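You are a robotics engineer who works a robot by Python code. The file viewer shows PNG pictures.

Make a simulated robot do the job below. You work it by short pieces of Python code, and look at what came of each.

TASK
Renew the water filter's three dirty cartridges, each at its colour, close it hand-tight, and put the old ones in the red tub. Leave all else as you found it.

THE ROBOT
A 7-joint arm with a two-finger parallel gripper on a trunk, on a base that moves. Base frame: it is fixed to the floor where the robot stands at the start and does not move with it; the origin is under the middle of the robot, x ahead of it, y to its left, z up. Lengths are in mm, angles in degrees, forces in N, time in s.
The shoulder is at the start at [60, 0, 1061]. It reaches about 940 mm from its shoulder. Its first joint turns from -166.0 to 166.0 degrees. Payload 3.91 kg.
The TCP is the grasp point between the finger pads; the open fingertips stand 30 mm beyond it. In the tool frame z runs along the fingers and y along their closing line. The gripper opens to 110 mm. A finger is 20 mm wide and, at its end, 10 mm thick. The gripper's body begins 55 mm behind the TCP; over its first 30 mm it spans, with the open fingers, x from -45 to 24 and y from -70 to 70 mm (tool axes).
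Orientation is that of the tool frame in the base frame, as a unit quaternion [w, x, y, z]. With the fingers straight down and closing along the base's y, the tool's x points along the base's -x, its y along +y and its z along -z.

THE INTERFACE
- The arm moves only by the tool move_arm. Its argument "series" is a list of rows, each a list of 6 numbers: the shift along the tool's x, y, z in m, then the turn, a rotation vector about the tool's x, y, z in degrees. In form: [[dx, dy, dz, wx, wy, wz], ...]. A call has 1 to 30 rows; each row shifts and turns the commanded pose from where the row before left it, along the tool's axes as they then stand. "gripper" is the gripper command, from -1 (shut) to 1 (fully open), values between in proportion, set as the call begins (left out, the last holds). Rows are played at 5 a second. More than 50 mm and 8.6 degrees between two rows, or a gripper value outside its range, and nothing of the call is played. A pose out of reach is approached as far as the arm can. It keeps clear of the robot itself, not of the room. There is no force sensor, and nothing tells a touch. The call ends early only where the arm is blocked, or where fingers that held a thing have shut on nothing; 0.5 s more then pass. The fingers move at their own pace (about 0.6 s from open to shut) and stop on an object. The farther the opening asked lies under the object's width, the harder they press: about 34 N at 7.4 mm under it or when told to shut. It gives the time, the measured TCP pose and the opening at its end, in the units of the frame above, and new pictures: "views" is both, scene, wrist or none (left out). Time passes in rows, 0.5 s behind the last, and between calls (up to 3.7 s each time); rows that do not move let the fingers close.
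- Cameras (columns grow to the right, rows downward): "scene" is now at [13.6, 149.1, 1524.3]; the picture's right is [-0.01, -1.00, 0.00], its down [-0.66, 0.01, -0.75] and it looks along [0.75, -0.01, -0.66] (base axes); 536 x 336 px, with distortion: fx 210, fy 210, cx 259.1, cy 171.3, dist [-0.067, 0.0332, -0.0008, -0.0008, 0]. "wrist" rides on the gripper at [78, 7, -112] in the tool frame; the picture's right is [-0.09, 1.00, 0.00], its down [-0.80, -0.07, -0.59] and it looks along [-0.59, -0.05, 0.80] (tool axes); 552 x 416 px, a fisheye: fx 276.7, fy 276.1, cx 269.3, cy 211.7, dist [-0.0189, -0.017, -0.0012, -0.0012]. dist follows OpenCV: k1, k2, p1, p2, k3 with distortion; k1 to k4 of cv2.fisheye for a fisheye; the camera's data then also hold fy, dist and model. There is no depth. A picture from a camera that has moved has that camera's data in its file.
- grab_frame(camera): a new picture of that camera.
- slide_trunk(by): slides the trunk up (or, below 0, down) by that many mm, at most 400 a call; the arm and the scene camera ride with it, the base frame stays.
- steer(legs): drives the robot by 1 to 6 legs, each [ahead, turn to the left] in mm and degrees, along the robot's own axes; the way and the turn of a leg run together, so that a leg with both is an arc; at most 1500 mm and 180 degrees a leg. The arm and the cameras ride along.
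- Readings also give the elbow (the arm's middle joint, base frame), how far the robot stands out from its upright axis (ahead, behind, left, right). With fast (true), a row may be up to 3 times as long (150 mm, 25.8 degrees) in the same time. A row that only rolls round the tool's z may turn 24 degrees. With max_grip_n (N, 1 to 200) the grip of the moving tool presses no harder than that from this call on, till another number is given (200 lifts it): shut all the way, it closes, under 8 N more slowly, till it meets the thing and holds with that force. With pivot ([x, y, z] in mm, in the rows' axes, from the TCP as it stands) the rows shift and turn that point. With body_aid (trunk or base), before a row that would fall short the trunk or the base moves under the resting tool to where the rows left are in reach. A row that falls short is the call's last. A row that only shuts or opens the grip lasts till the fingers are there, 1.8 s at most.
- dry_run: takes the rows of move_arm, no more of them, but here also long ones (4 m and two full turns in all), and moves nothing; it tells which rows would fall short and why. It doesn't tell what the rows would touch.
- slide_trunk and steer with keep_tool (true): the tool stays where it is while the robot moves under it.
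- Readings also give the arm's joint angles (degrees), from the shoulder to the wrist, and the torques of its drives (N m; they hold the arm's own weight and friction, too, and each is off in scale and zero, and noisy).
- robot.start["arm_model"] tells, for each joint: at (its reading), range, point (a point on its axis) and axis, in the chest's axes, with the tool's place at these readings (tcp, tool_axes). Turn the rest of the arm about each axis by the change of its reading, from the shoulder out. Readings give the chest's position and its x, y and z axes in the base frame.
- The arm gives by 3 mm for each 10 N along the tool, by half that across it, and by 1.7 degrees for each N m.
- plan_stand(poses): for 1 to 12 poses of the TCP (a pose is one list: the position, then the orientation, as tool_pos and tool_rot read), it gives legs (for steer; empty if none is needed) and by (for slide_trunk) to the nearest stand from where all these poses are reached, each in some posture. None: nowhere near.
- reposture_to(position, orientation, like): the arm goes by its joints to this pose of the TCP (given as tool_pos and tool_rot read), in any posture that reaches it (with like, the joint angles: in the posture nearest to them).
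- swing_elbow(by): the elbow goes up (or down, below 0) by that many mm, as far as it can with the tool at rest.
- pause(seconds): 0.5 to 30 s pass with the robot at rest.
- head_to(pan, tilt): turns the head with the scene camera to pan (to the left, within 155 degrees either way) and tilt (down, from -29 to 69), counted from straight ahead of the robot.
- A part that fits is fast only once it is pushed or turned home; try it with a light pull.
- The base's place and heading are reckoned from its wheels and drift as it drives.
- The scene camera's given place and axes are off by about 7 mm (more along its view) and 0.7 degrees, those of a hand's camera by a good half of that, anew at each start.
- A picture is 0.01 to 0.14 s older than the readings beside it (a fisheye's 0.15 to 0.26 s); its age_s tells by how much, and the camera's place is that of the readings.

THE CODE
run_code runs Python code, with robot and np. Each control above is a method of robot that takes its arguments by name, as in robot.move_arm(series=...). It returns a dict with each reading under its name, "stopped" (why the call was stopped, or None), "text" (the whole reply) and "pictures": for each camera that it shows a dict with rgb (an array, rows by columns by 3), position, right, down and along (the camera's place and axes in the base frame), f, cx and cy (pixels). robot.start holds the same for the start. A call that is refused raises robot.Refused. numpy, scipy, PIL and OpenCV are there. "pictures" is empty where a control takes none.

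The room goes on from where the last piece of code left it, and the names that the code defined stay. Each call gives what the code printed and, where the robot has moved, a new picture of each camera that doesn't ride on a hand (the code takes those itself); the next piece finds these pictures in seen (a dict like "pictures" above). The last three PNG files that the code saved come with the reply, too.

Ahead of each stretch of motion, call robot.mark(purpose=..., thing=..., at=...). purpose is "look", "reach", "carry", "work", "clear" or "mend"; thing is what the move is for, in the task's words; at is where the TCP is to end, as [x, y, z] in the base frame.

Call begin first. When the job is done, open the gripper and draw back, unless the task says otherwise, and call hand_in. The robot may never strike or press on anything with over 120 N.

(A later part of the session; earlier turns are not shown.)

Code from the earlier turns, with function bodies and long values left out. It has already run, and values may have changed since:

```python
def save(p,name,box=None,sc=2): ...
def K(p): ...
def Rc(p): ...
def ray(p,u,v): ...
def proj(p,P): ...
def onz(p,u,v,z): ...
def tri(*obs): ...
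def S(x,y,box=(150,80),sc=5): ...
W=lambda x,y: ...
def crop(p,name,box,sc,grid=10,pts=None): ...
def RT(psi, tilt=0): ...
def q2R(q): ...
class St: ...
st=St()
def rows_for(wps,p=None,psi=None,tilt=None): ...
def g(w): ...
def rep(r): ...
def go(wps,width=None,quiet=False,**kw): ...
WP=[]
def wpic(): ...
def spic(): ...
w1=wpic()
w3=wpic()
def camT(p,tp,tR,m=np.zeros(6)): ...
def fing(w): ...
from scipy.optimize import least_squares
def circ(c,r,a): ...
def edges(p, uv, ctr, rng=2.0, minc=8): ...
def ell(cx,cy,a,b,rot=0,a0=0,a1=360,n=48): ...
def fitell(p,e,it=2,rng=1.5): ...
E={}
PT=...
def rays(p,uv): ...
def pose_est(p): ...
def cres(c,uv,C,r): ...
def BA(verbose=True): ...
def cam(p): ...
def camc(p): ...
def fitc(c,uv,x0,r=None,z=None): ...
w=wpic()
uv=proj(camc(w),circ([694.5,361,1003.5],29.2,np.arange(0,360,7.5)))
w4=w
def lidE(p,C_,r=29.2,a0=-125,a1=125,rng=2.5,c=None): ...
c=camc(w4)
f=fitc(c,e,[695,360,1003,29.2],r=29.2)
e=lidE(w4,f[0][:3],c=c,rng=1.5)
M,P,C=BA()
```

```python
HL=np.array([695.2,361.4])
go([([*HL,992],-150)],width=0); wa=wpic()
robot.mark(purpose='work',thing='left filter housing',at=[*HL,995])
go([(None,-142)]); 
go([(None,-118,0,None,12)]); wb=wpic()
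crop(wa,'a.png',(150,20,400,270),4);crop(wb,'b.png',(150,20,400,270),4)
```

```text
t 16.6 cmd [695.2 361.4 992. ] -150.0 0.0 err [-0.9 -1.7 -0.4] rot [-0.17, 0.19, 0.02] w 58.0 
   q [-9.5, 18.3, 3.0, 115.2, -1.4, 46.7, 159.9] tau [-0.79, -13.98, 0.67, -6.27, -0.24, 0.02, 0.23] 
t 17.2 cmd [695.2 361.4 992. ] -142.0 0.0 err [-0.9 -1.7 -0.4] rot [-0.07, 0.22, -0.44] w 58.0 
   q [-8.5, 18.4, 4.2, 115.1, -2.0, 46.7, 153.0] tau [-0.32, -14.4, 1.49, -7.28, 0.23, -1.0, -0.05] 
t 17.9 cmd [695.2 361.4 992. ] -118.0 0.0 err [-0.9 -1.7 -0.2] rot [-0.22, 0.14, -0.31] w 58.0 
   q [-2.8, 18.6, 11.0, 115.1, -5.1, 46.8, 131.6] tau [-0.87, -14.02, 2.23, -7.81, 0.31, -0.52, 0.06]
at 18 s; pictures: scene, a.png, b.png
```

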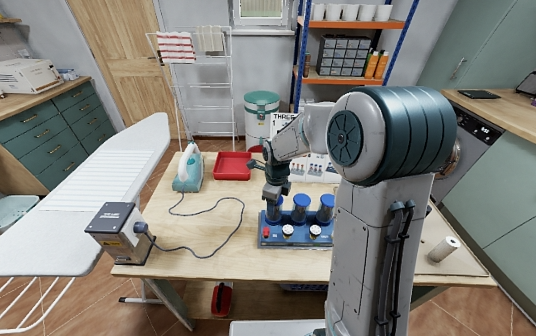

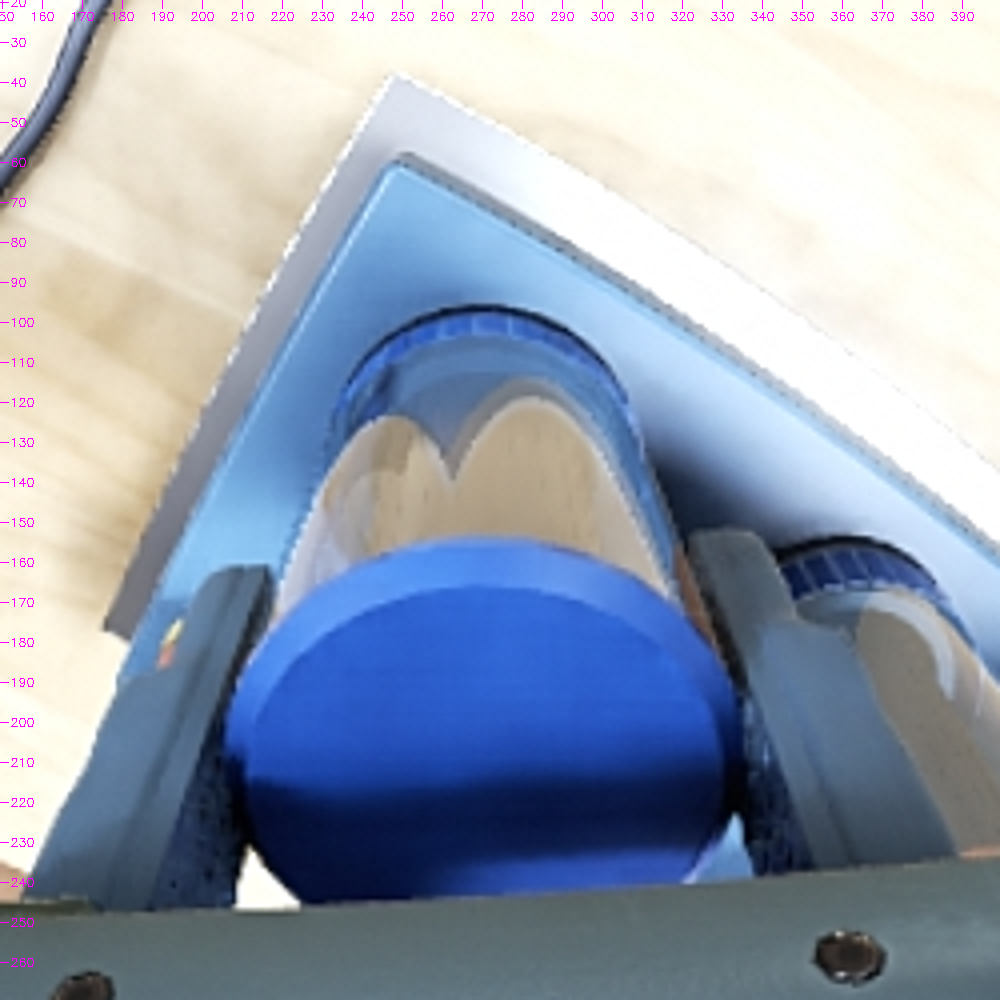

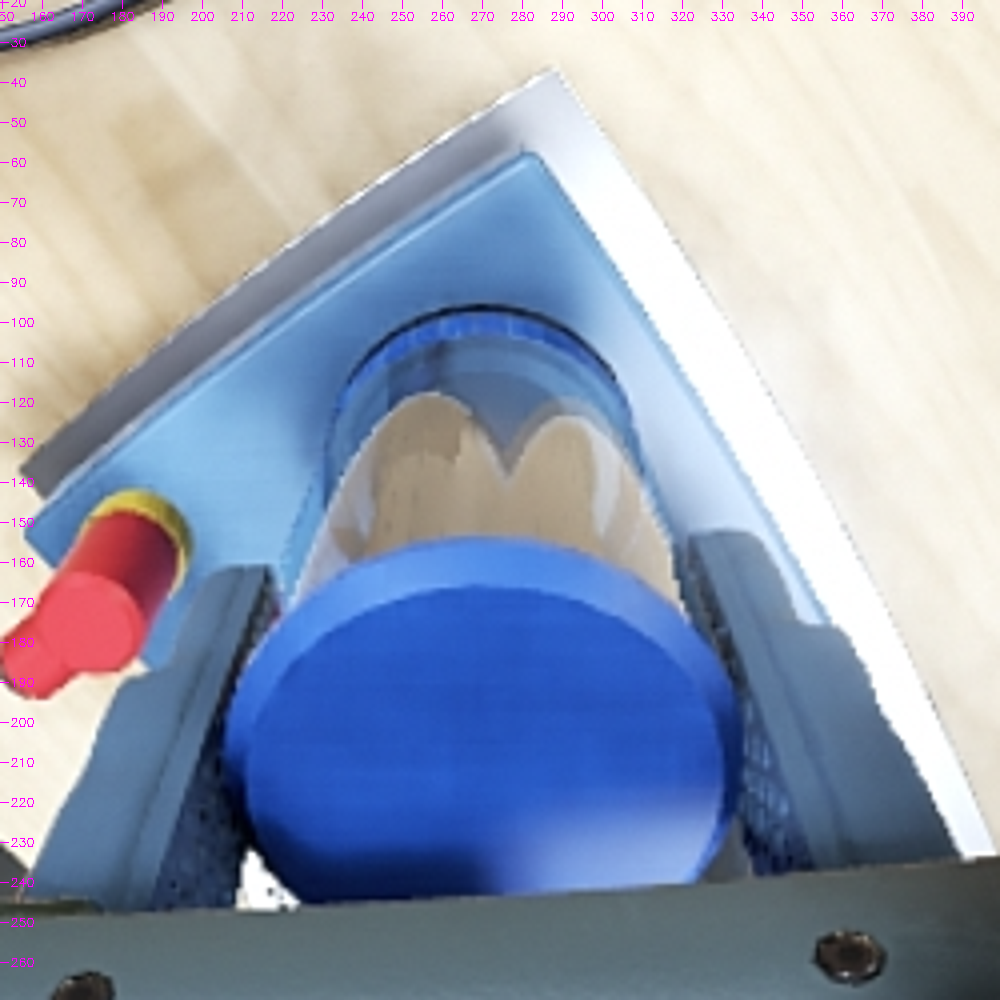

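```python
def screw(dpsi,dz,astep=24,**kw):
    return go([(st.p+[0,0,dz],st.psi+dpsi,0,None,astep)],**kw)
rows,_=rows_for([(st.p+[0,0,1.5],st.psi+140,0,None,24)])
print(robot.dry_run(series=rows)['text'])
try:
    screw(140,1.5)
except robot.Refused as ex:
    print('refused',ex)
wb=wpic()
crop(wb,'b.png',(150,20,400,270),4)
```

```text
every row is in reach
t 19.4 cmd [695.2 361.4 993.5] 22.0 0.0 err [-2.3 -1.7 -0.6] rot [0.16, -0.2, 0.15] w 58.0 
   q [20.5, 22.1, 39.0, 115.3, -18.3, 48.5, 3.0] tau [-0.18, -14.17, 3.11, -7.89, -0.23, -0.84, -0.02]
at 19 s; pictures: scene, b.png
```

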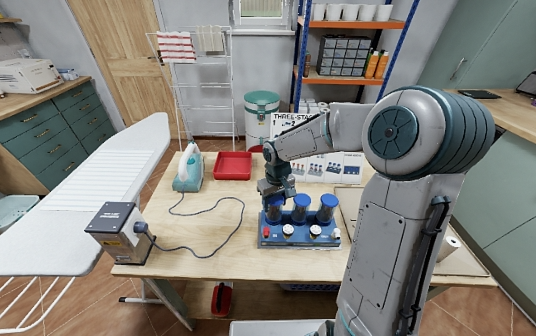

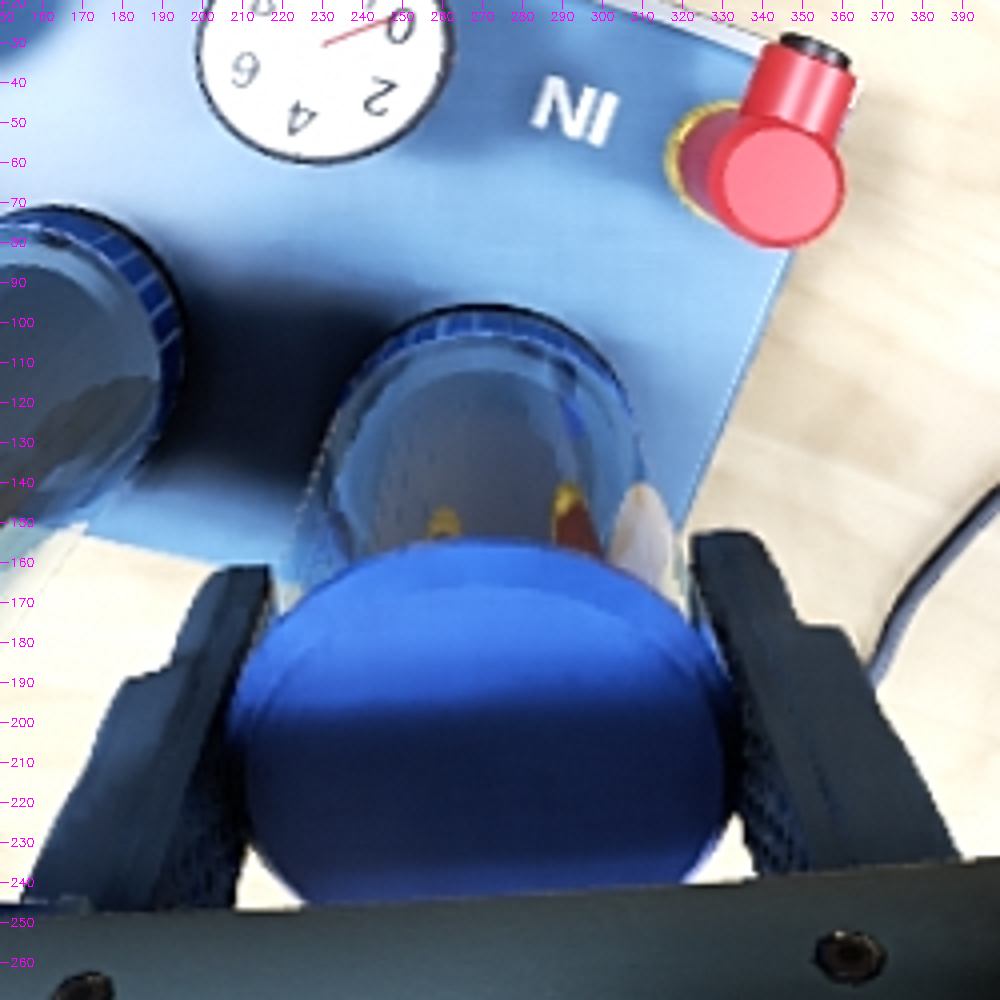

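```python
screw(166,3.5)
wb=wpic()
crop(wb,'b.png',(150,20,400,270),4)
print(wb['position'], [pose_est(p)[0] for p in WP[-4:]])
```

```text
t 21.4 cmd [695.2 361.4 997. ] 188.0 0.0 err [-1.1 -1.1 -3. ] rot [0.0, 0.0, 0.26] w 58.0 
   q [44.2, 42.9, 77.1, 115.1, -48.0, 63.3, -136.9] tau [0.31, -14.7, 8.41, -7.69, -0.69, -0.37, -0.03] 
[ 773.7  365.8 1106. ] [array([694.5, 360.7, 990.9]), array([694. , 360.5, 991.4]), array([693.3, 359.8, 992.4]), array([694.8, 360.9, 994. ])]
at 21 s; pictures: scene, b.png
```

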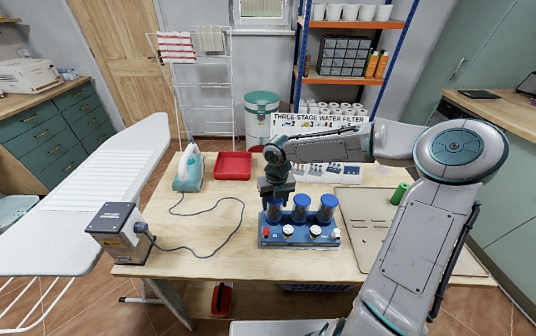

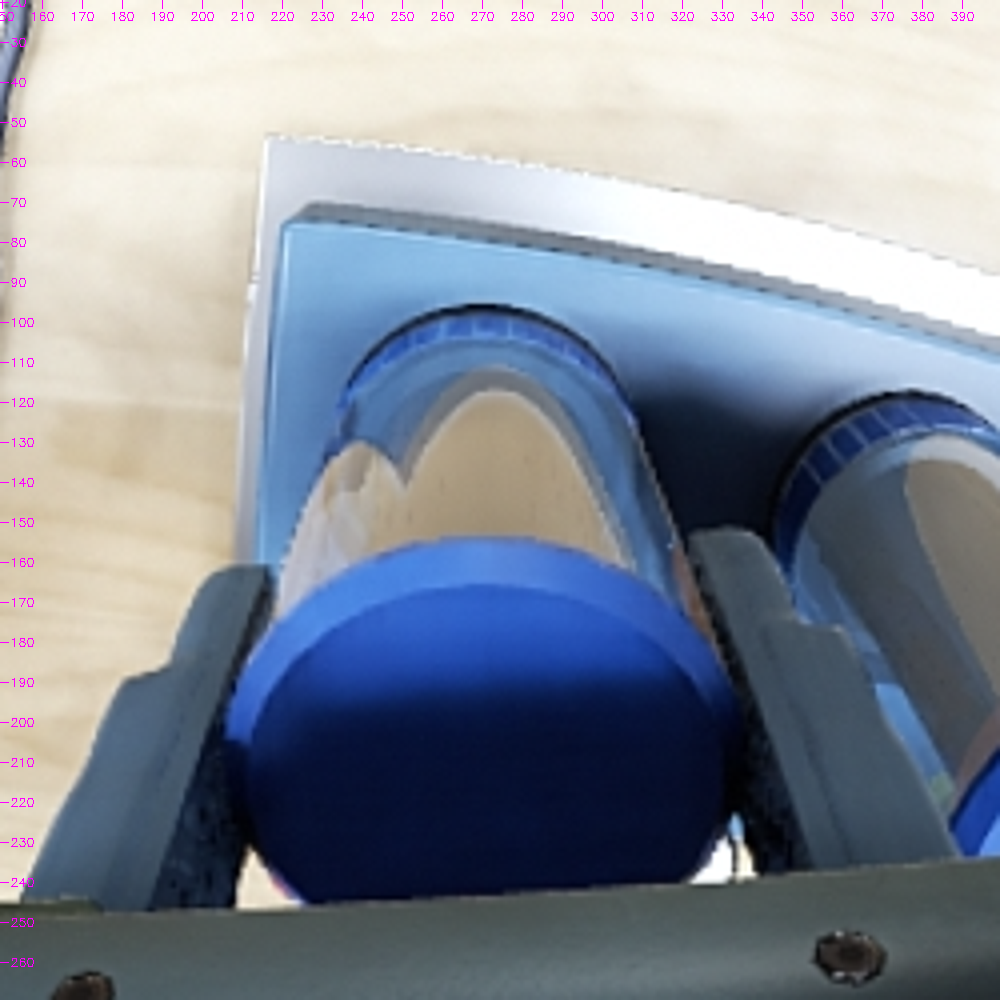

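```python
screw(28,0.2)
print(st.r['elbow'])
s=spic();crop(s,'a.png',(260,100,500,290),5)
```

```text
t 22.2 cmd [695.2 361.4 997.2] 216.0 0.0 err [-1.1 -1.1 -3. ] rot [0.0, 0.0, 0.11] w 58.0 
   q [45.7, 48.4, 82.2, 115.2, -53.1, 68.0, -160.4] tau [-0.47, -15.27, 9.28, -6.51, -0.24, -0.12, 0.01] 
[483.4, 103.6, 1310.1]
at 22 s; pictures: scene, a.png
```

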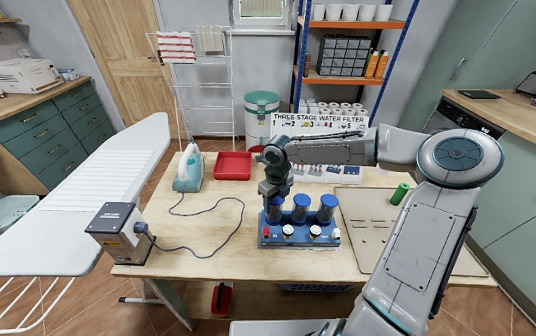

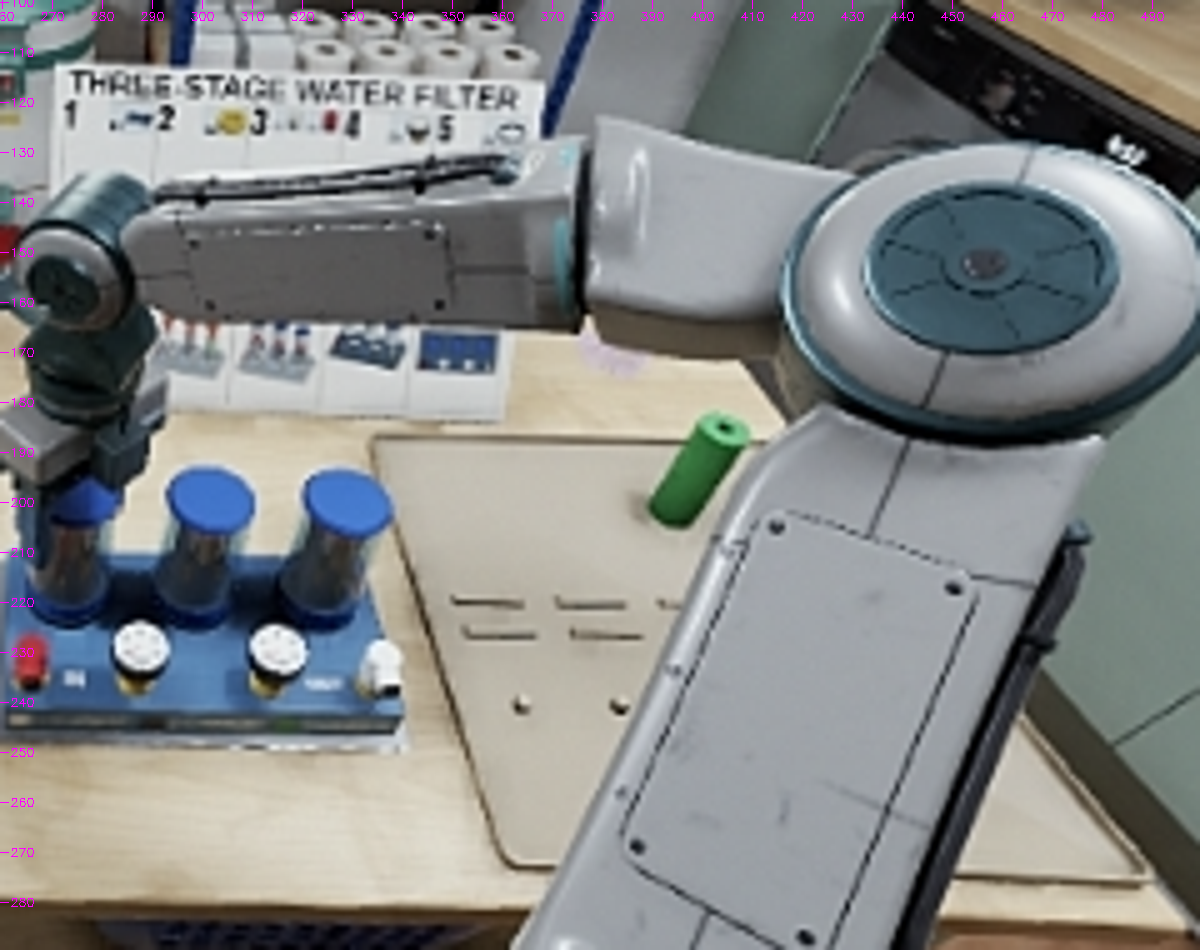

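```python
HL=np.array([694.6,361.3])
rows,_=rows_for([(None,),([*HL,995],st.psi-360,0,None,24)])
print(robot.dry_run(series=rows)['text'])
go([(None,),([*HL,995],st.psi-360,0,None,24)],width=70)
wa=wpic()
go([(None,)],width=0)
screw(120,3.5)
wb=wpic()
crop(wa,'a.png',(150,20,400,270),4);crop(wb,'b.png',(150,20,400,270),4)
```

```text
every row is in reach
t 26.1 cmd [694.6 361.3 995. ] -144.0 0.0 err [ 1.  -1.1 -0.6] rot [0.11, 0.04, 0.0] w 69.8 
   q [-7.7, 18.1, 5.1, 114.7, -2.0, 47.3, 154.5] tau [-0.61, -13.89, 1.02, -6.26, 0.03, -0.03, 0.02] 
t 27.2 cmd [694.6 361.3 995. ] -144.0 0.0 err [ 0.6 -0.8  1.5] rot [0.11, 0.04, -0.11] w 57.8 
   q [-7.7, 18.1, 5.0, 114.8, -2.0, 47.3, 154.5] tau [0.76, -14.33, -0.33, -6.94, -0.38, -0.5, 0.04] 
t 28.6 cmd [694.6 361.3 998.5] -24.0 0.0 err [-2.  -1.1 -0.8] rot [0.02, 0.11, -0.35] w 57.8 
   q [11.8, 19.6, 28.2, 115.0, -12.3, 48.3, 44.1] tau [0.75, -14.93, 1.28, -8.66, -0.52, -0.45, -0.02]
at 29 s; pictures: scene, a.png, b.png
```

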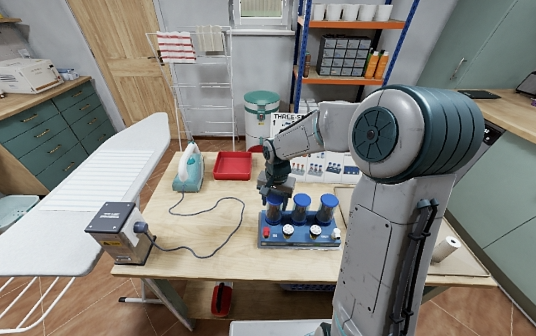

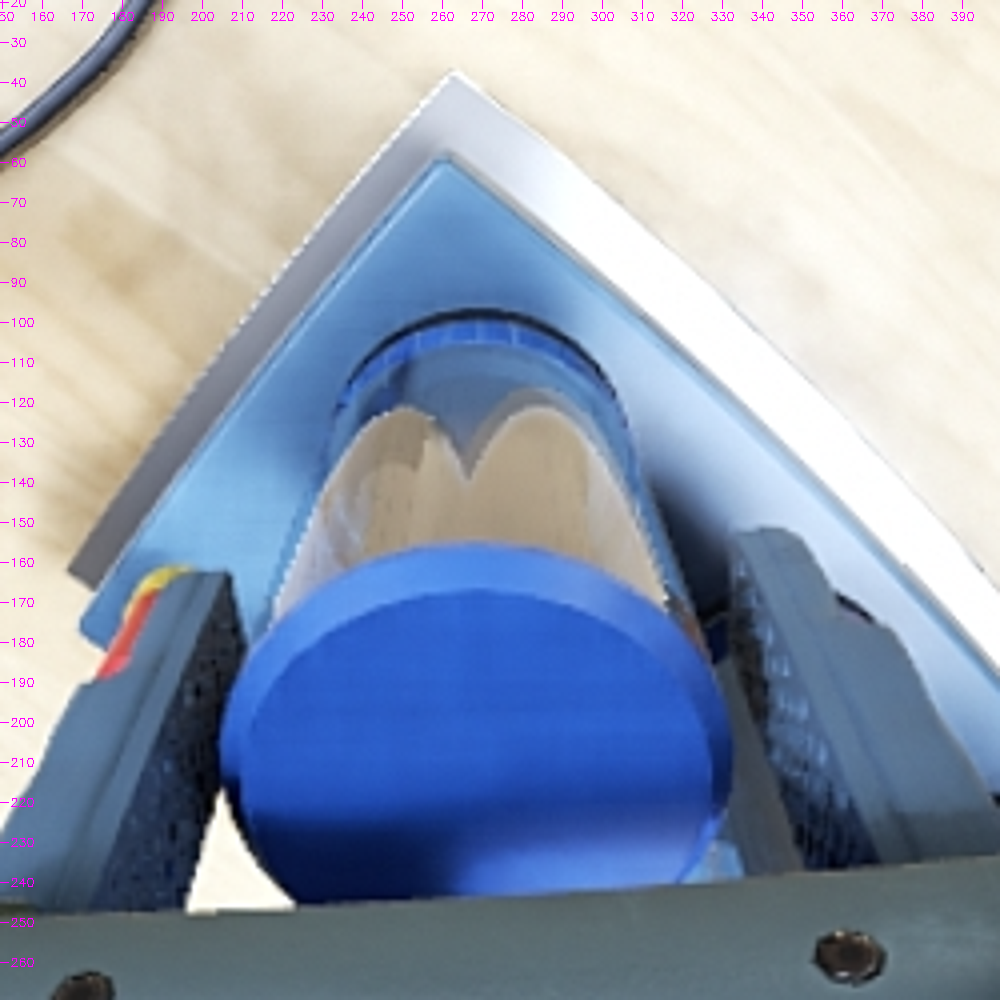

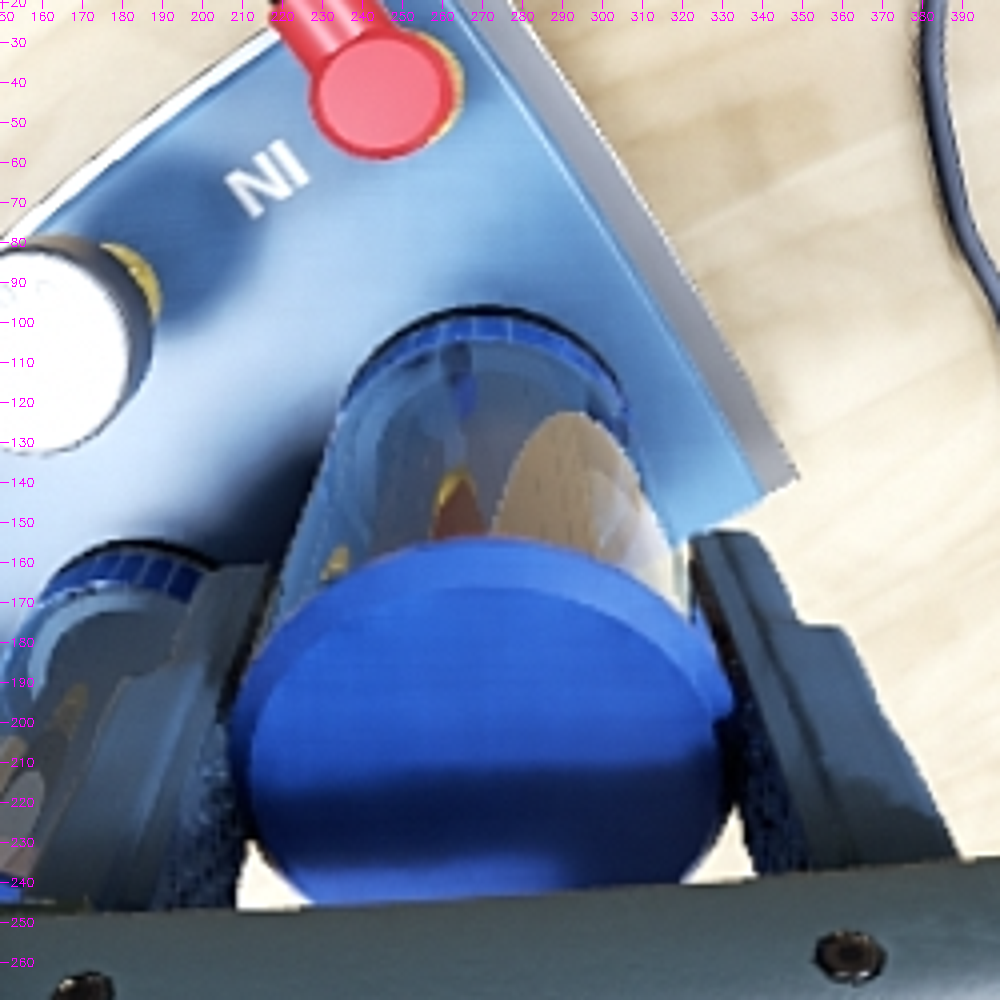

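```python
screw(96,3.3)
wb=wpic();print([pose_est(p)[0] for p in WP[-4:]],st.r['chest position'])
crop(wb,'b.png',(150,20,400,270),4)
```

```text
t 29.9 cmd [ 694.6  361.3 1001.8] 72.0 0.0 err [-0.1 -0.9 -5.7] rot [0.0, 0.0, 0.18] w 57.8 
   q [29.9, 25.3, 51.2, 115.0, -25.3, 51.4, -40.7] tau [0.07, -17.04, 5.35, -10.72, -0.24, -0.58, 0.05] 
[array([694.8, 360.9, 994. ]), array([695.1, 360.6, 994.3]), array([692.8, 360.6, 997.3]), array([695.1, 359.5, 996.2])] [204.8, 299.1, 1061.4]
at 30 s; pictures: scene, b.png
```

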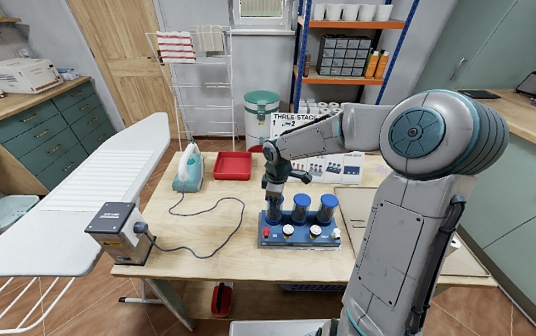

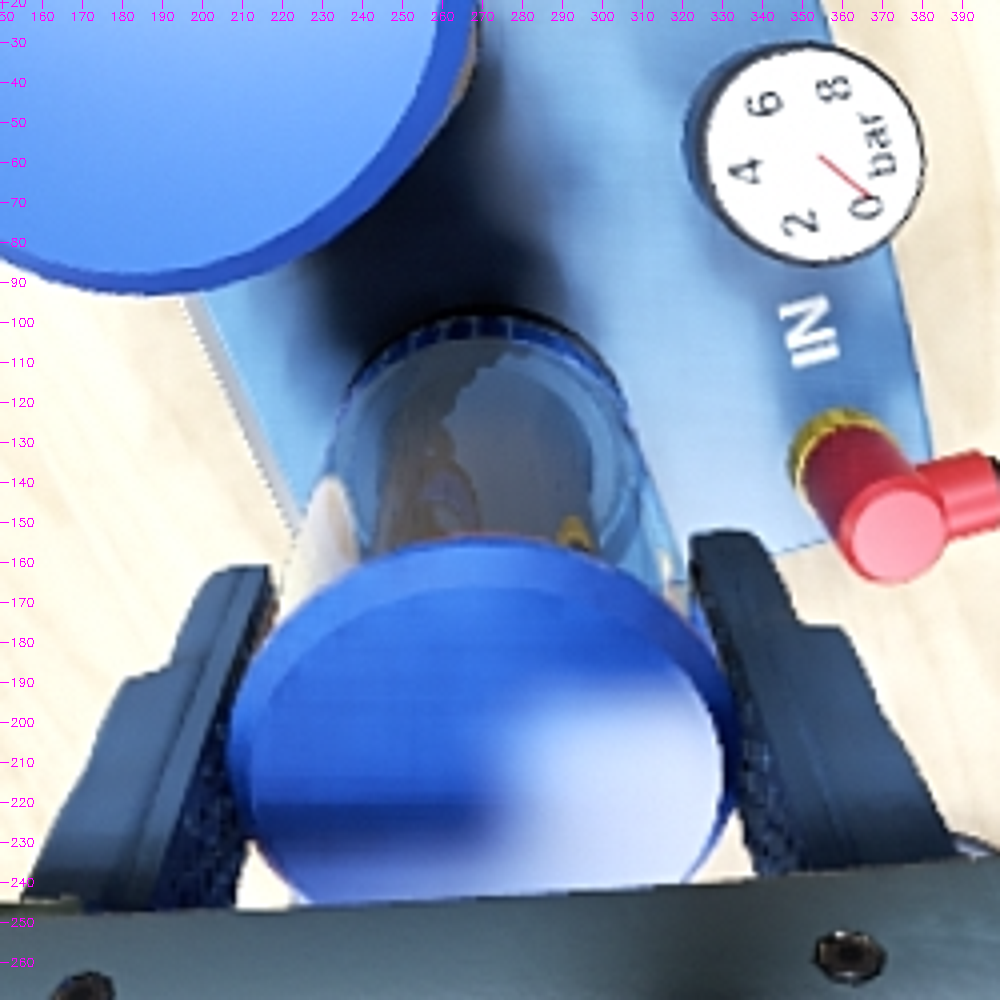

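```python
screw(72,0)
screw(72,0.3)
wb=wpic();print([pose_est(p)[0] for p in WP[-2:]])
crop(wb,'b.png',(150,20,400,270),4)
```

```text
t 30.8 cmd [ 694.6  361.3 1001.8] 144.0 0.0 err [ 1.4 -0.5 -5.3] rot [-0.07, -0.22, -0.0] w 57.8 
   q [40.5, 34.4, 68.1, 114.7, -38.6, 57.5, -100.7] tau [-0.58, -15.33, 7.92, -9.27, 0.07, -0.31, 0.0] 
t 31.9 cmd [ 694.6  361.3 1002.1] 216.0 0.0 err [ 1.3 -0.1 -4.1] rot [0.14, -0.07, 0.47] w 57.8 
   q [45.9, 47.9, 82.4, 114.7, -52.4, 68.1, -161.4] tau [1.08, -16.63, 10.29, -6.57, -0.19, 0.38, -0.01] 
[array([695.1, 359.5, 996.2]), array([696.2, 360.8, 997.9])]
at 32 s; pictures: scene, b.png
```

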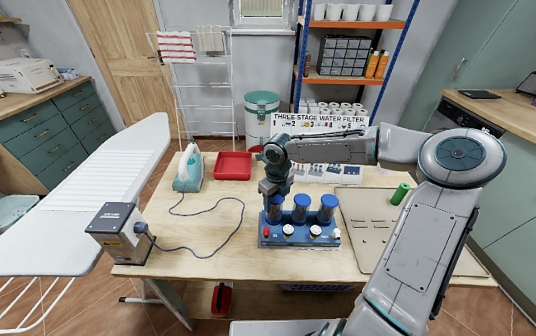

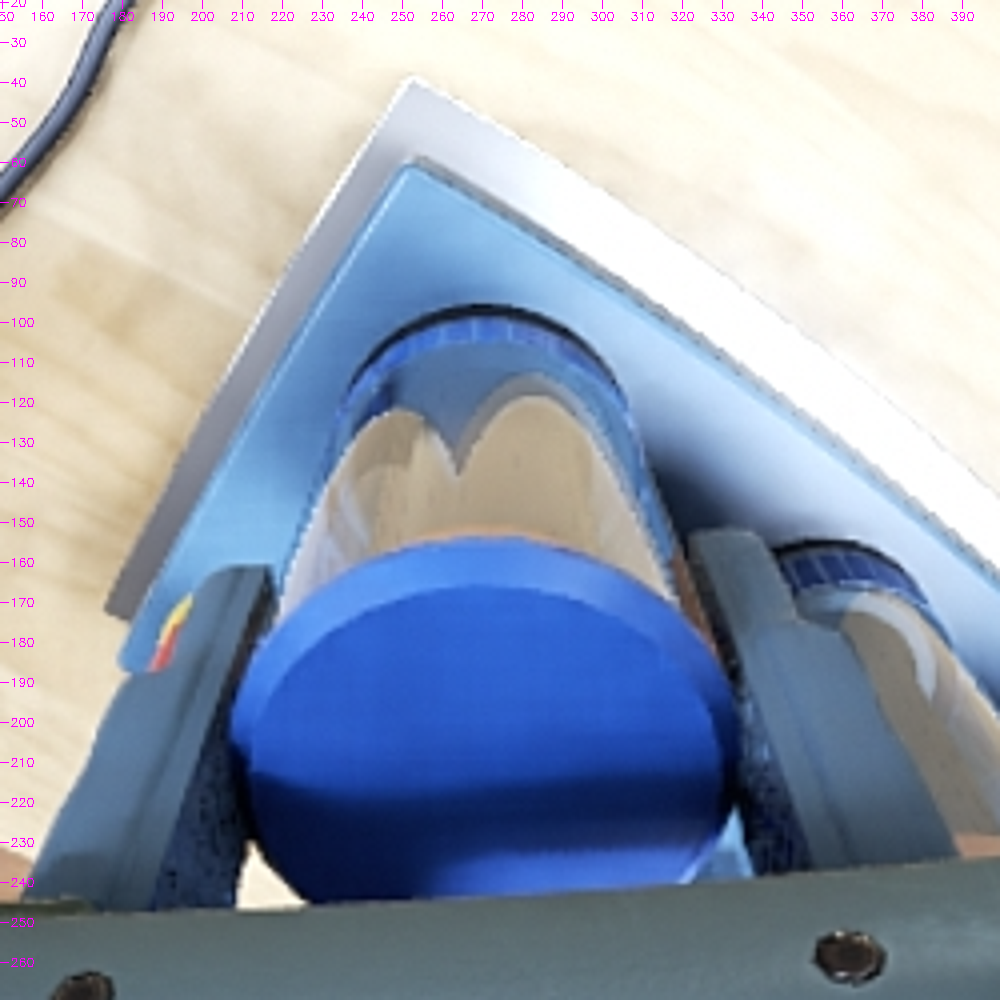

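```python
go([(None,),([*HL,998],st.psi-360,0,None,24)],width=70)
go([(None,)],width=0)
tot=726
screw(72,5.6);tot+=72
while st.r['tool_pos'][2]-st.p[2]<-2.5 and st.psi<210:
    screw(72,0.6);tot+=72
print(tot)
wb=wpic();print([pose_est(p)[0] for p in WP[-2:]])
crop(wb,'b.png',(150,20,400,270),4)
s=spic();crop(s,'a.png',(245,170,345,255),10)
```

```text
t 35.7 cmd [694.6 361.3 998. ] -144.0 0.0 err [ 1.3 -1.3  0. ] rot [0.04, 0.25, -0.25] w 70.1 
   q [-8.4, 18.0, 3.9, 114.4, -1.4, 47.8, 153.8] tau [0.0, -13.83, 1.04, -6.4, -0.06, -0.1, 0.05] 
t 36.7 cmd [694.6 361.3 998. ] -144.0 0.0 err [ 1.1 -0.7 -0.6] rot [0.18, 0.18, -0.11] w 57.7 
   q [-8.5, 18.0, 4.0, 114.4, -1.4, 47.8, 153.9] tau [-0.28, -13.63, 0.87, -6.26, -0.09, 0.02, 0.09] 
t 37.9 cmd [ 694.6  361.3 1003.6] -72.0 0.0 err [-0.6 -1.1 -4.7] rot [-0.12, 0.23, 0.07] w 57.7 
   q [3.5, 18.4, 18.1, 114.5, -7.4, 48.3, 87.3] tau [-0.15, -21.06, 2.65, -11.52, 0.05, -0.4, -0.02] 
t 38.9 cmd [ 694.6  361.3 1004.2] 0.0 0.0 err [-0.1 -1.4 -5. ] rot [-0.23, 0.0, -0.23] w 57.7 
   q [15.6, 20.3, 32.8, 114.6, -14.7, 49.0, 22.1] tau [-0.99, -19.4, 3.27, -11.44, -0.09, -0.43, 0.11] 
t 40.0 cmd [ 694.6  361.3 1004.8] 72.0 0.0 err [ 1.5 -1.6 -4.4] rot [0.2, -0.28, 0.18] w 57.7 
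   q [28.9, 24.3, 49.6, 114.7, -23.7, 51.1, -42.2] tau [-0.47, -18.1, 5.62, -10.02, 0.08, -0.07, 0.06] 
t 41.1 cmd [ 694.6  361.3 1005.4] 144.0 0.0 err [ 0.7 -1.5 -4.6] rot [0.04, -0.25, 0.11] w 57.7 
   q [40.1, 33.1, 67.1, 114.7, -37.0, 56.8, -102.1] tau [0.07, -16.72, 7.37, -9.17, -0.32, 0.28, 0.06] 
t 42.2 cmd [ 694.6  361.3 1006. ] 216.0 0.0 err [ 0.5 -1.1  0.6] rot [-0.22, -0.07, -0.25] w 57.7 
   q [45.8, 45.3, 81.3, 114.2, -49.9, 67.4, -162.7] tau [-0.34, -13.86, 7.19, -4.85, 0.09, -0.1, 0.08] 
1086
[array([696.2, 360.8, 997.9]), array([ 694.8,  360.3, 1006. ])]
at 42 s; pictures: scene, b.png, a.png
```

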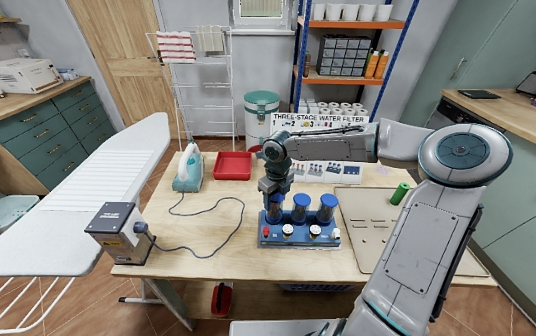

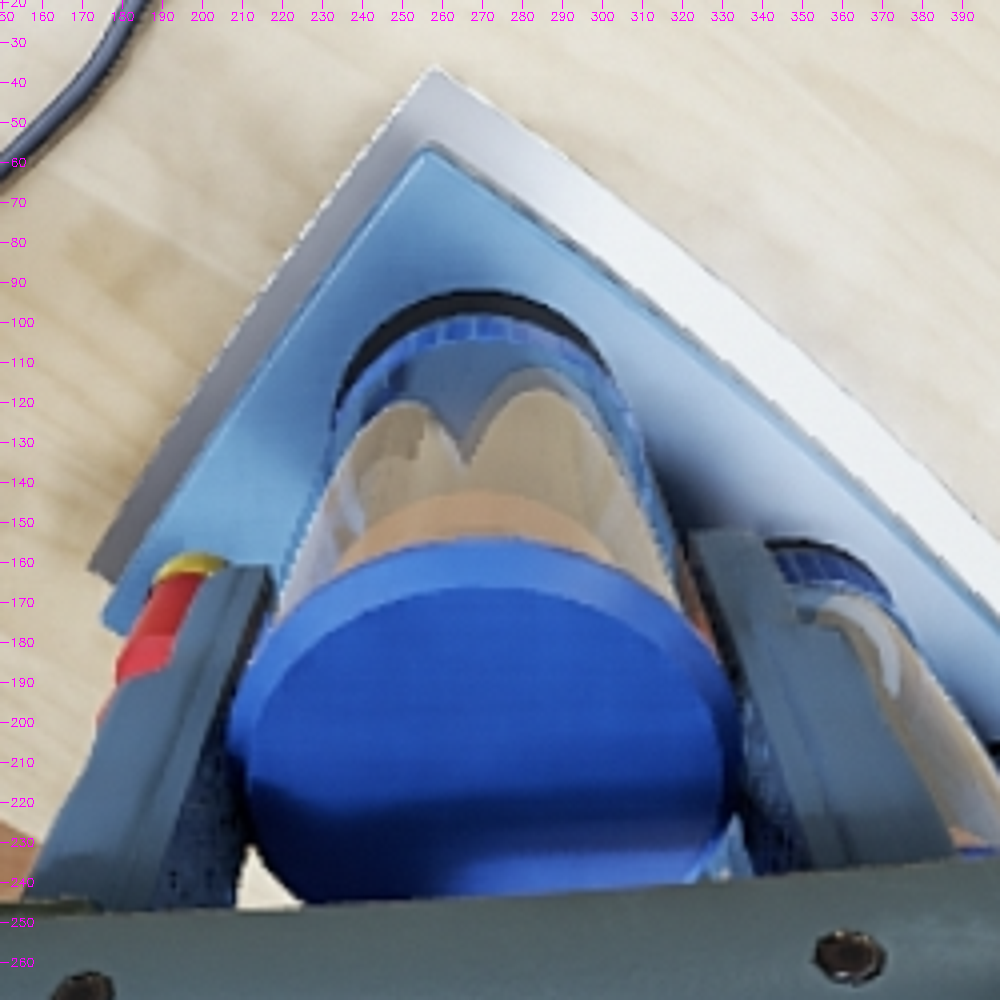

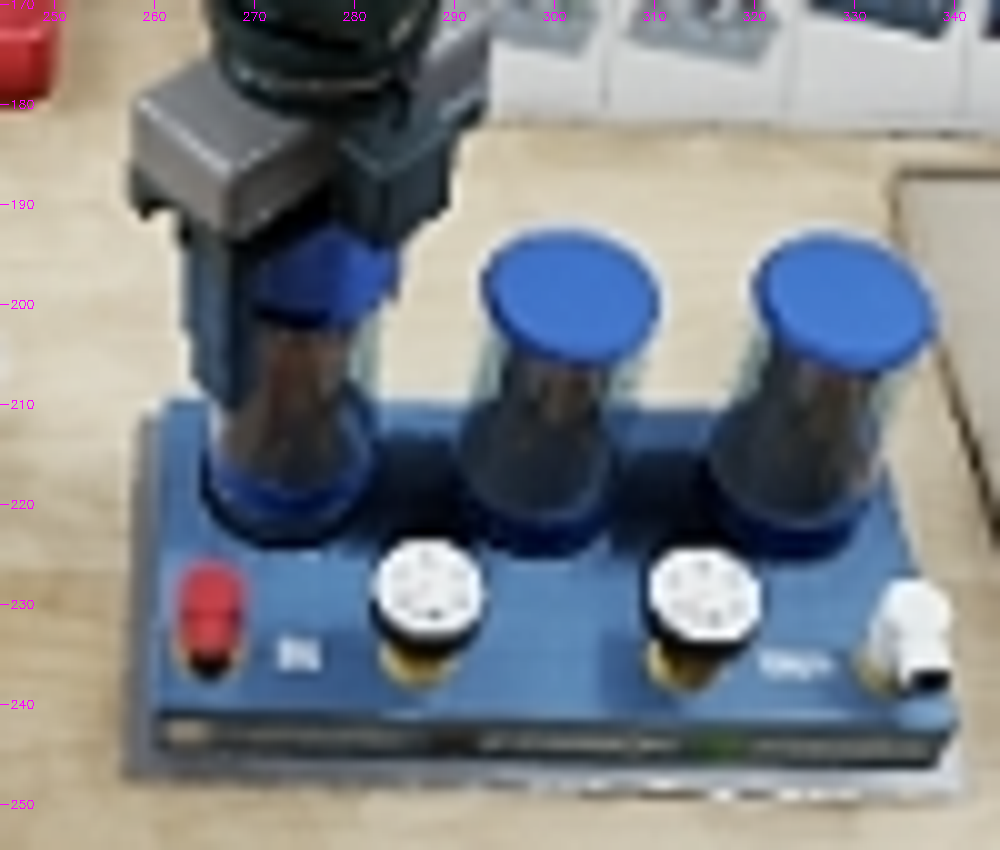

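```python
c1=cam(w1)
for n,a in dict(trayFL=(97,56),peg1=(89,131),peg2=(60.5,138),peg3=(38,145),bar1a=(109,161),bar1b=(85,165),bar2a=(114,177),bar2b=(90,180),bar3=(53,185),trayB=(70,252.5),green=(55,224),black=(30,183),white=(12,126)).items(): print(n,onz(c1,*a,861))
print('trayBL',onz(cam(w3),*W(996,245),861))
robot.mark(purpose='carry',thing='left filter housing',at=[790,20,957])
go([([*HL,1030],None,None,15),([*HL,1125],None,None,35)])
w5=wpic();save(w5,'a.png')
s=spic();crop(s,'b.png',(245,150,345,255),10)
```

```text
trayFL [489.2 102.6 861. ]
peg1 [597.8  45.9 861. ]
peg2 [590.  -24.5 861. ]
peg3 [583.2 -94.6 861. ]
bar1a [657.2  63.  861. ]
bar1b [652.2   8.1 861. ]
bar2a [687.1  59.6 861. ]
bar2b [681.9   4.2 861. ]
bar3 [ 671.1 -101.8  861. ]
trayB [ 845.9 -178.   861. ]
green [ 760.8 -166.3  861. ]
black [ 650.1 -178.3  861. ]
white [ 517.8 -161.8  861. ]
trayBL [863.8  58.9 861. ]
t 43.7 cmd [ 694.6  361.3 1125. ] 216.0 0.0 err [-1.5 -1.3  1.2] rot [-0.18, -0.18, -0.25] w 57.7 
   q [50.2, 45.9, 98.0, 103.8, -45.7, 86.1, -163.8] tau [-0.53, -12.74, 7.4, -5.04, -0.11, -0.15, 0.06]
at 44 s; pictures: scene, a.png, b.png
```

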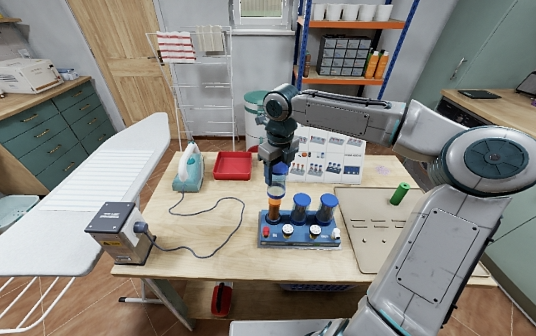

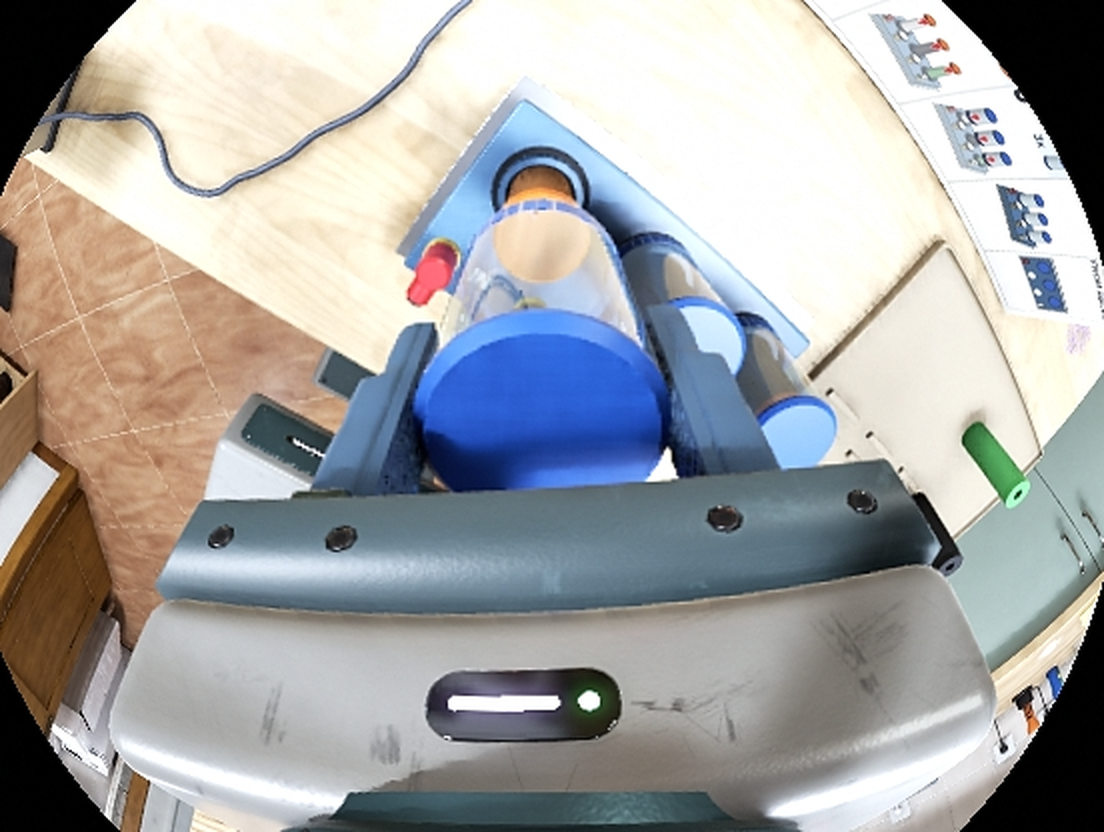

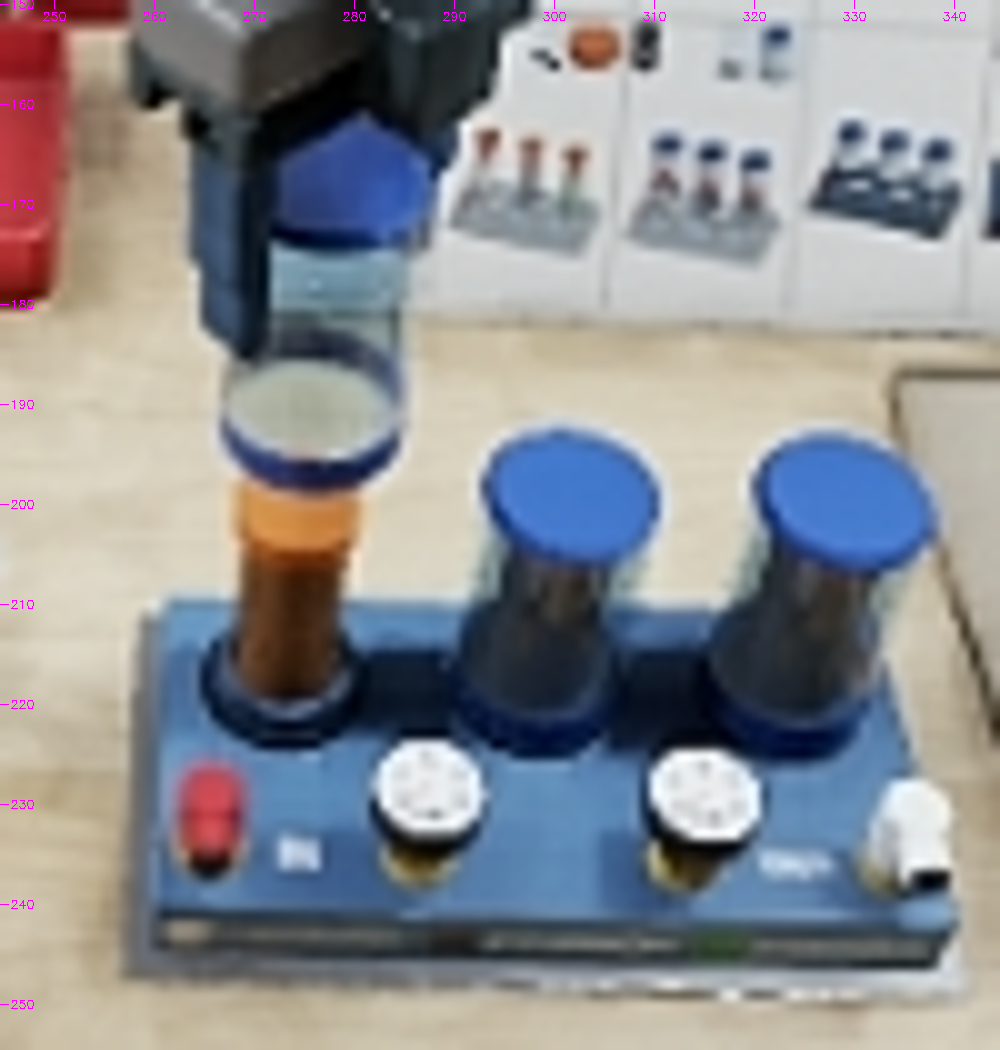

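```python
PL=np.array([800,-75.]);PM=np.array([762,15.]);PR=np.array([538,45.])
robot.mark(purpose='carry',thing='left filter housing',at=[*PL,957])
wps=[([765,80,1125],72,0,45,22),([795,-50,1085],10,0,45,22),([*PL,1035],0,0,35,22),([*PL,978],0,0,30)]
print(robot.dry_run(series=rows_for(wps)[0])['text'])
go(wps)
w6=wpic();save(w6,'a.png')
```

```text
every row is in reach
Traceback (most recent call last):
  File "code24", line 6, in <module>
    go(wps)
    ~~^^^^^
  File "code7", line 36, in go
    r=robot.move_arm(**a); st.r=r
Refused: row 1 steps farther than a row can; nothing moved
at 44 s; pictures: scene
```

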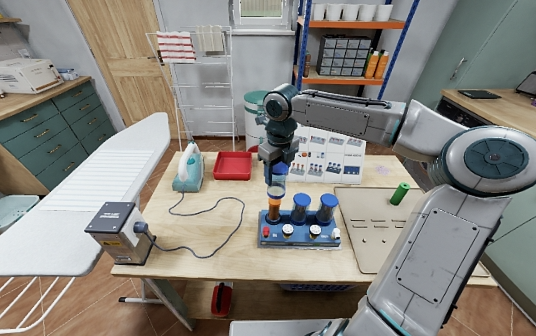

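```python
wps=[([765,80,1125],108),([795,-50,1085],58),([*PL,1035],41.5),([*PL,978],30,0,30)]
go(wps)
w6=wpic();save(w6,'a.png')
```

```text
t 48.9 cmd [800. -75. 978.] 30.0 0.0 err [-0.3 -3.6  0. ] rot [-0.17, 0.19, 0.02] w 57.7 
   q [52.2, 56.6, 44.7, 62.2, -37.8, 74.7, -45.3] tau [-0.16, -24.9, 5.73, -6.18, 0.05, -0.13, 0.07]
at 49 s; pictures: scene, a.png
```

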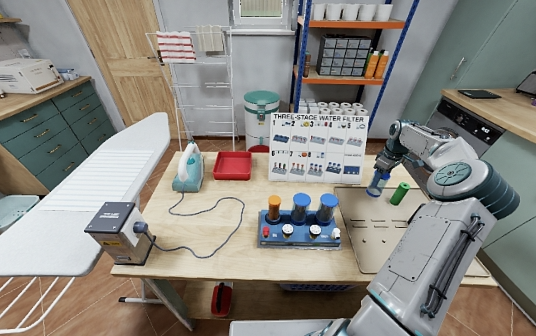

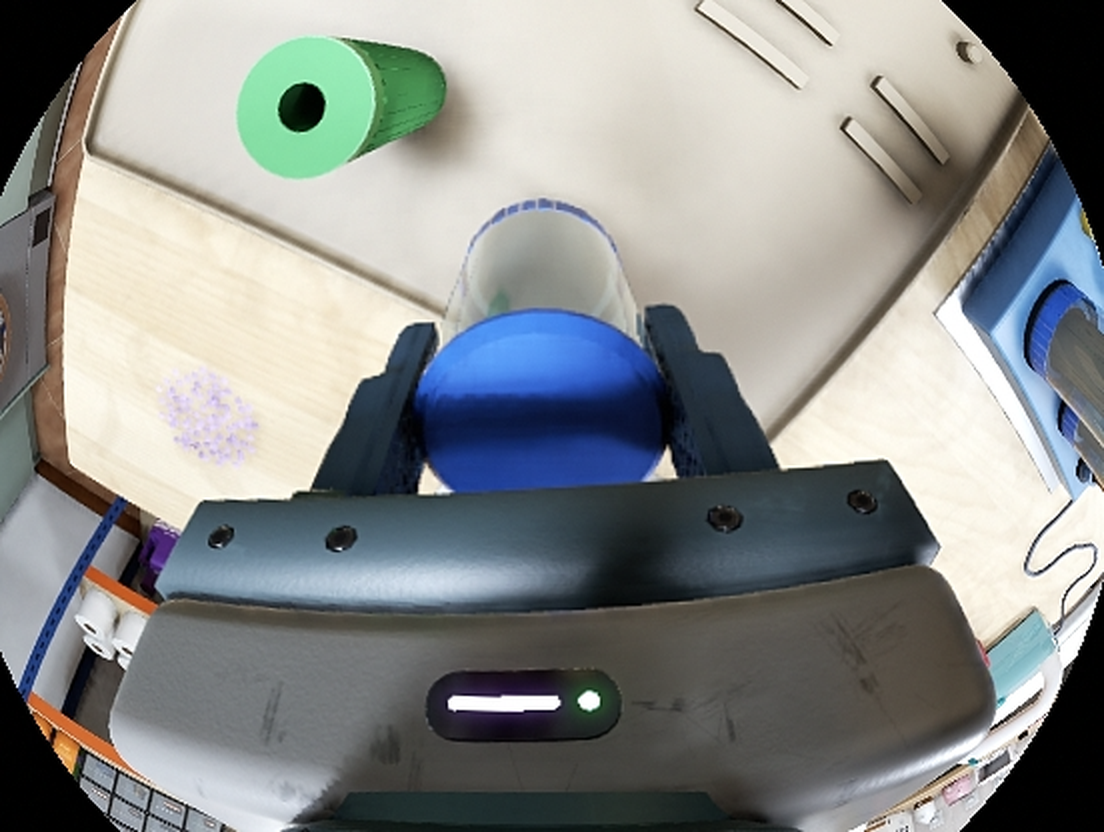

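```python
c6=cam(w6)
print('peg1',tri((c1,88,131.5),(c6,*W(970,52))))
print('bar1a',tri((c1,108,162.5),(c6,*W(945,161))))
print('bar2a',tri((c1,113,178),(c6,*W(916,200))))
print('bar1b',tri((c1,85,166.5),(c6,*W(882,80))))
print('green',tri((c1,33.4,254.6),(c6,*W(302,107)),(cam(w5),*W(1017,494))))
print('plateBR',tri((cam(w3),431,173.5),(c6,*W(934,314))))
print('trayBack',onz(c6,*W(440,315),860),onz(c6,*W(90,150),860))
s6=seen['scene'];crop(s6,'a.png',(265,108,375,190),12,grid=0)
crop(w5,'b.png',(420,0,552,170),7,grid=0)
```

```text
peg1 (array([595.5,  49. , 868.6]), [1.3, 1.3])
bar1a (array([657.4,  65.2, 867.6]), [0.4, 0.4])
bar2a (array([685.8,  61.8, 867.4]), [0.1, 0.1])
bar1b (array([651.4,  13. , 868.3]), [1.1, 1.1])
green (array([ 757.1, -158.2,  965.4]), [2.0, 0.4, 2.0])
plateBR (array([726. , 119.5, 862.8]), [0.8, 0.8])
trayBack [ 847.6 -107.4  860. ] [ 824.2 -326.4  860. ]
at 49 s; pictures: a.png, b.png
```

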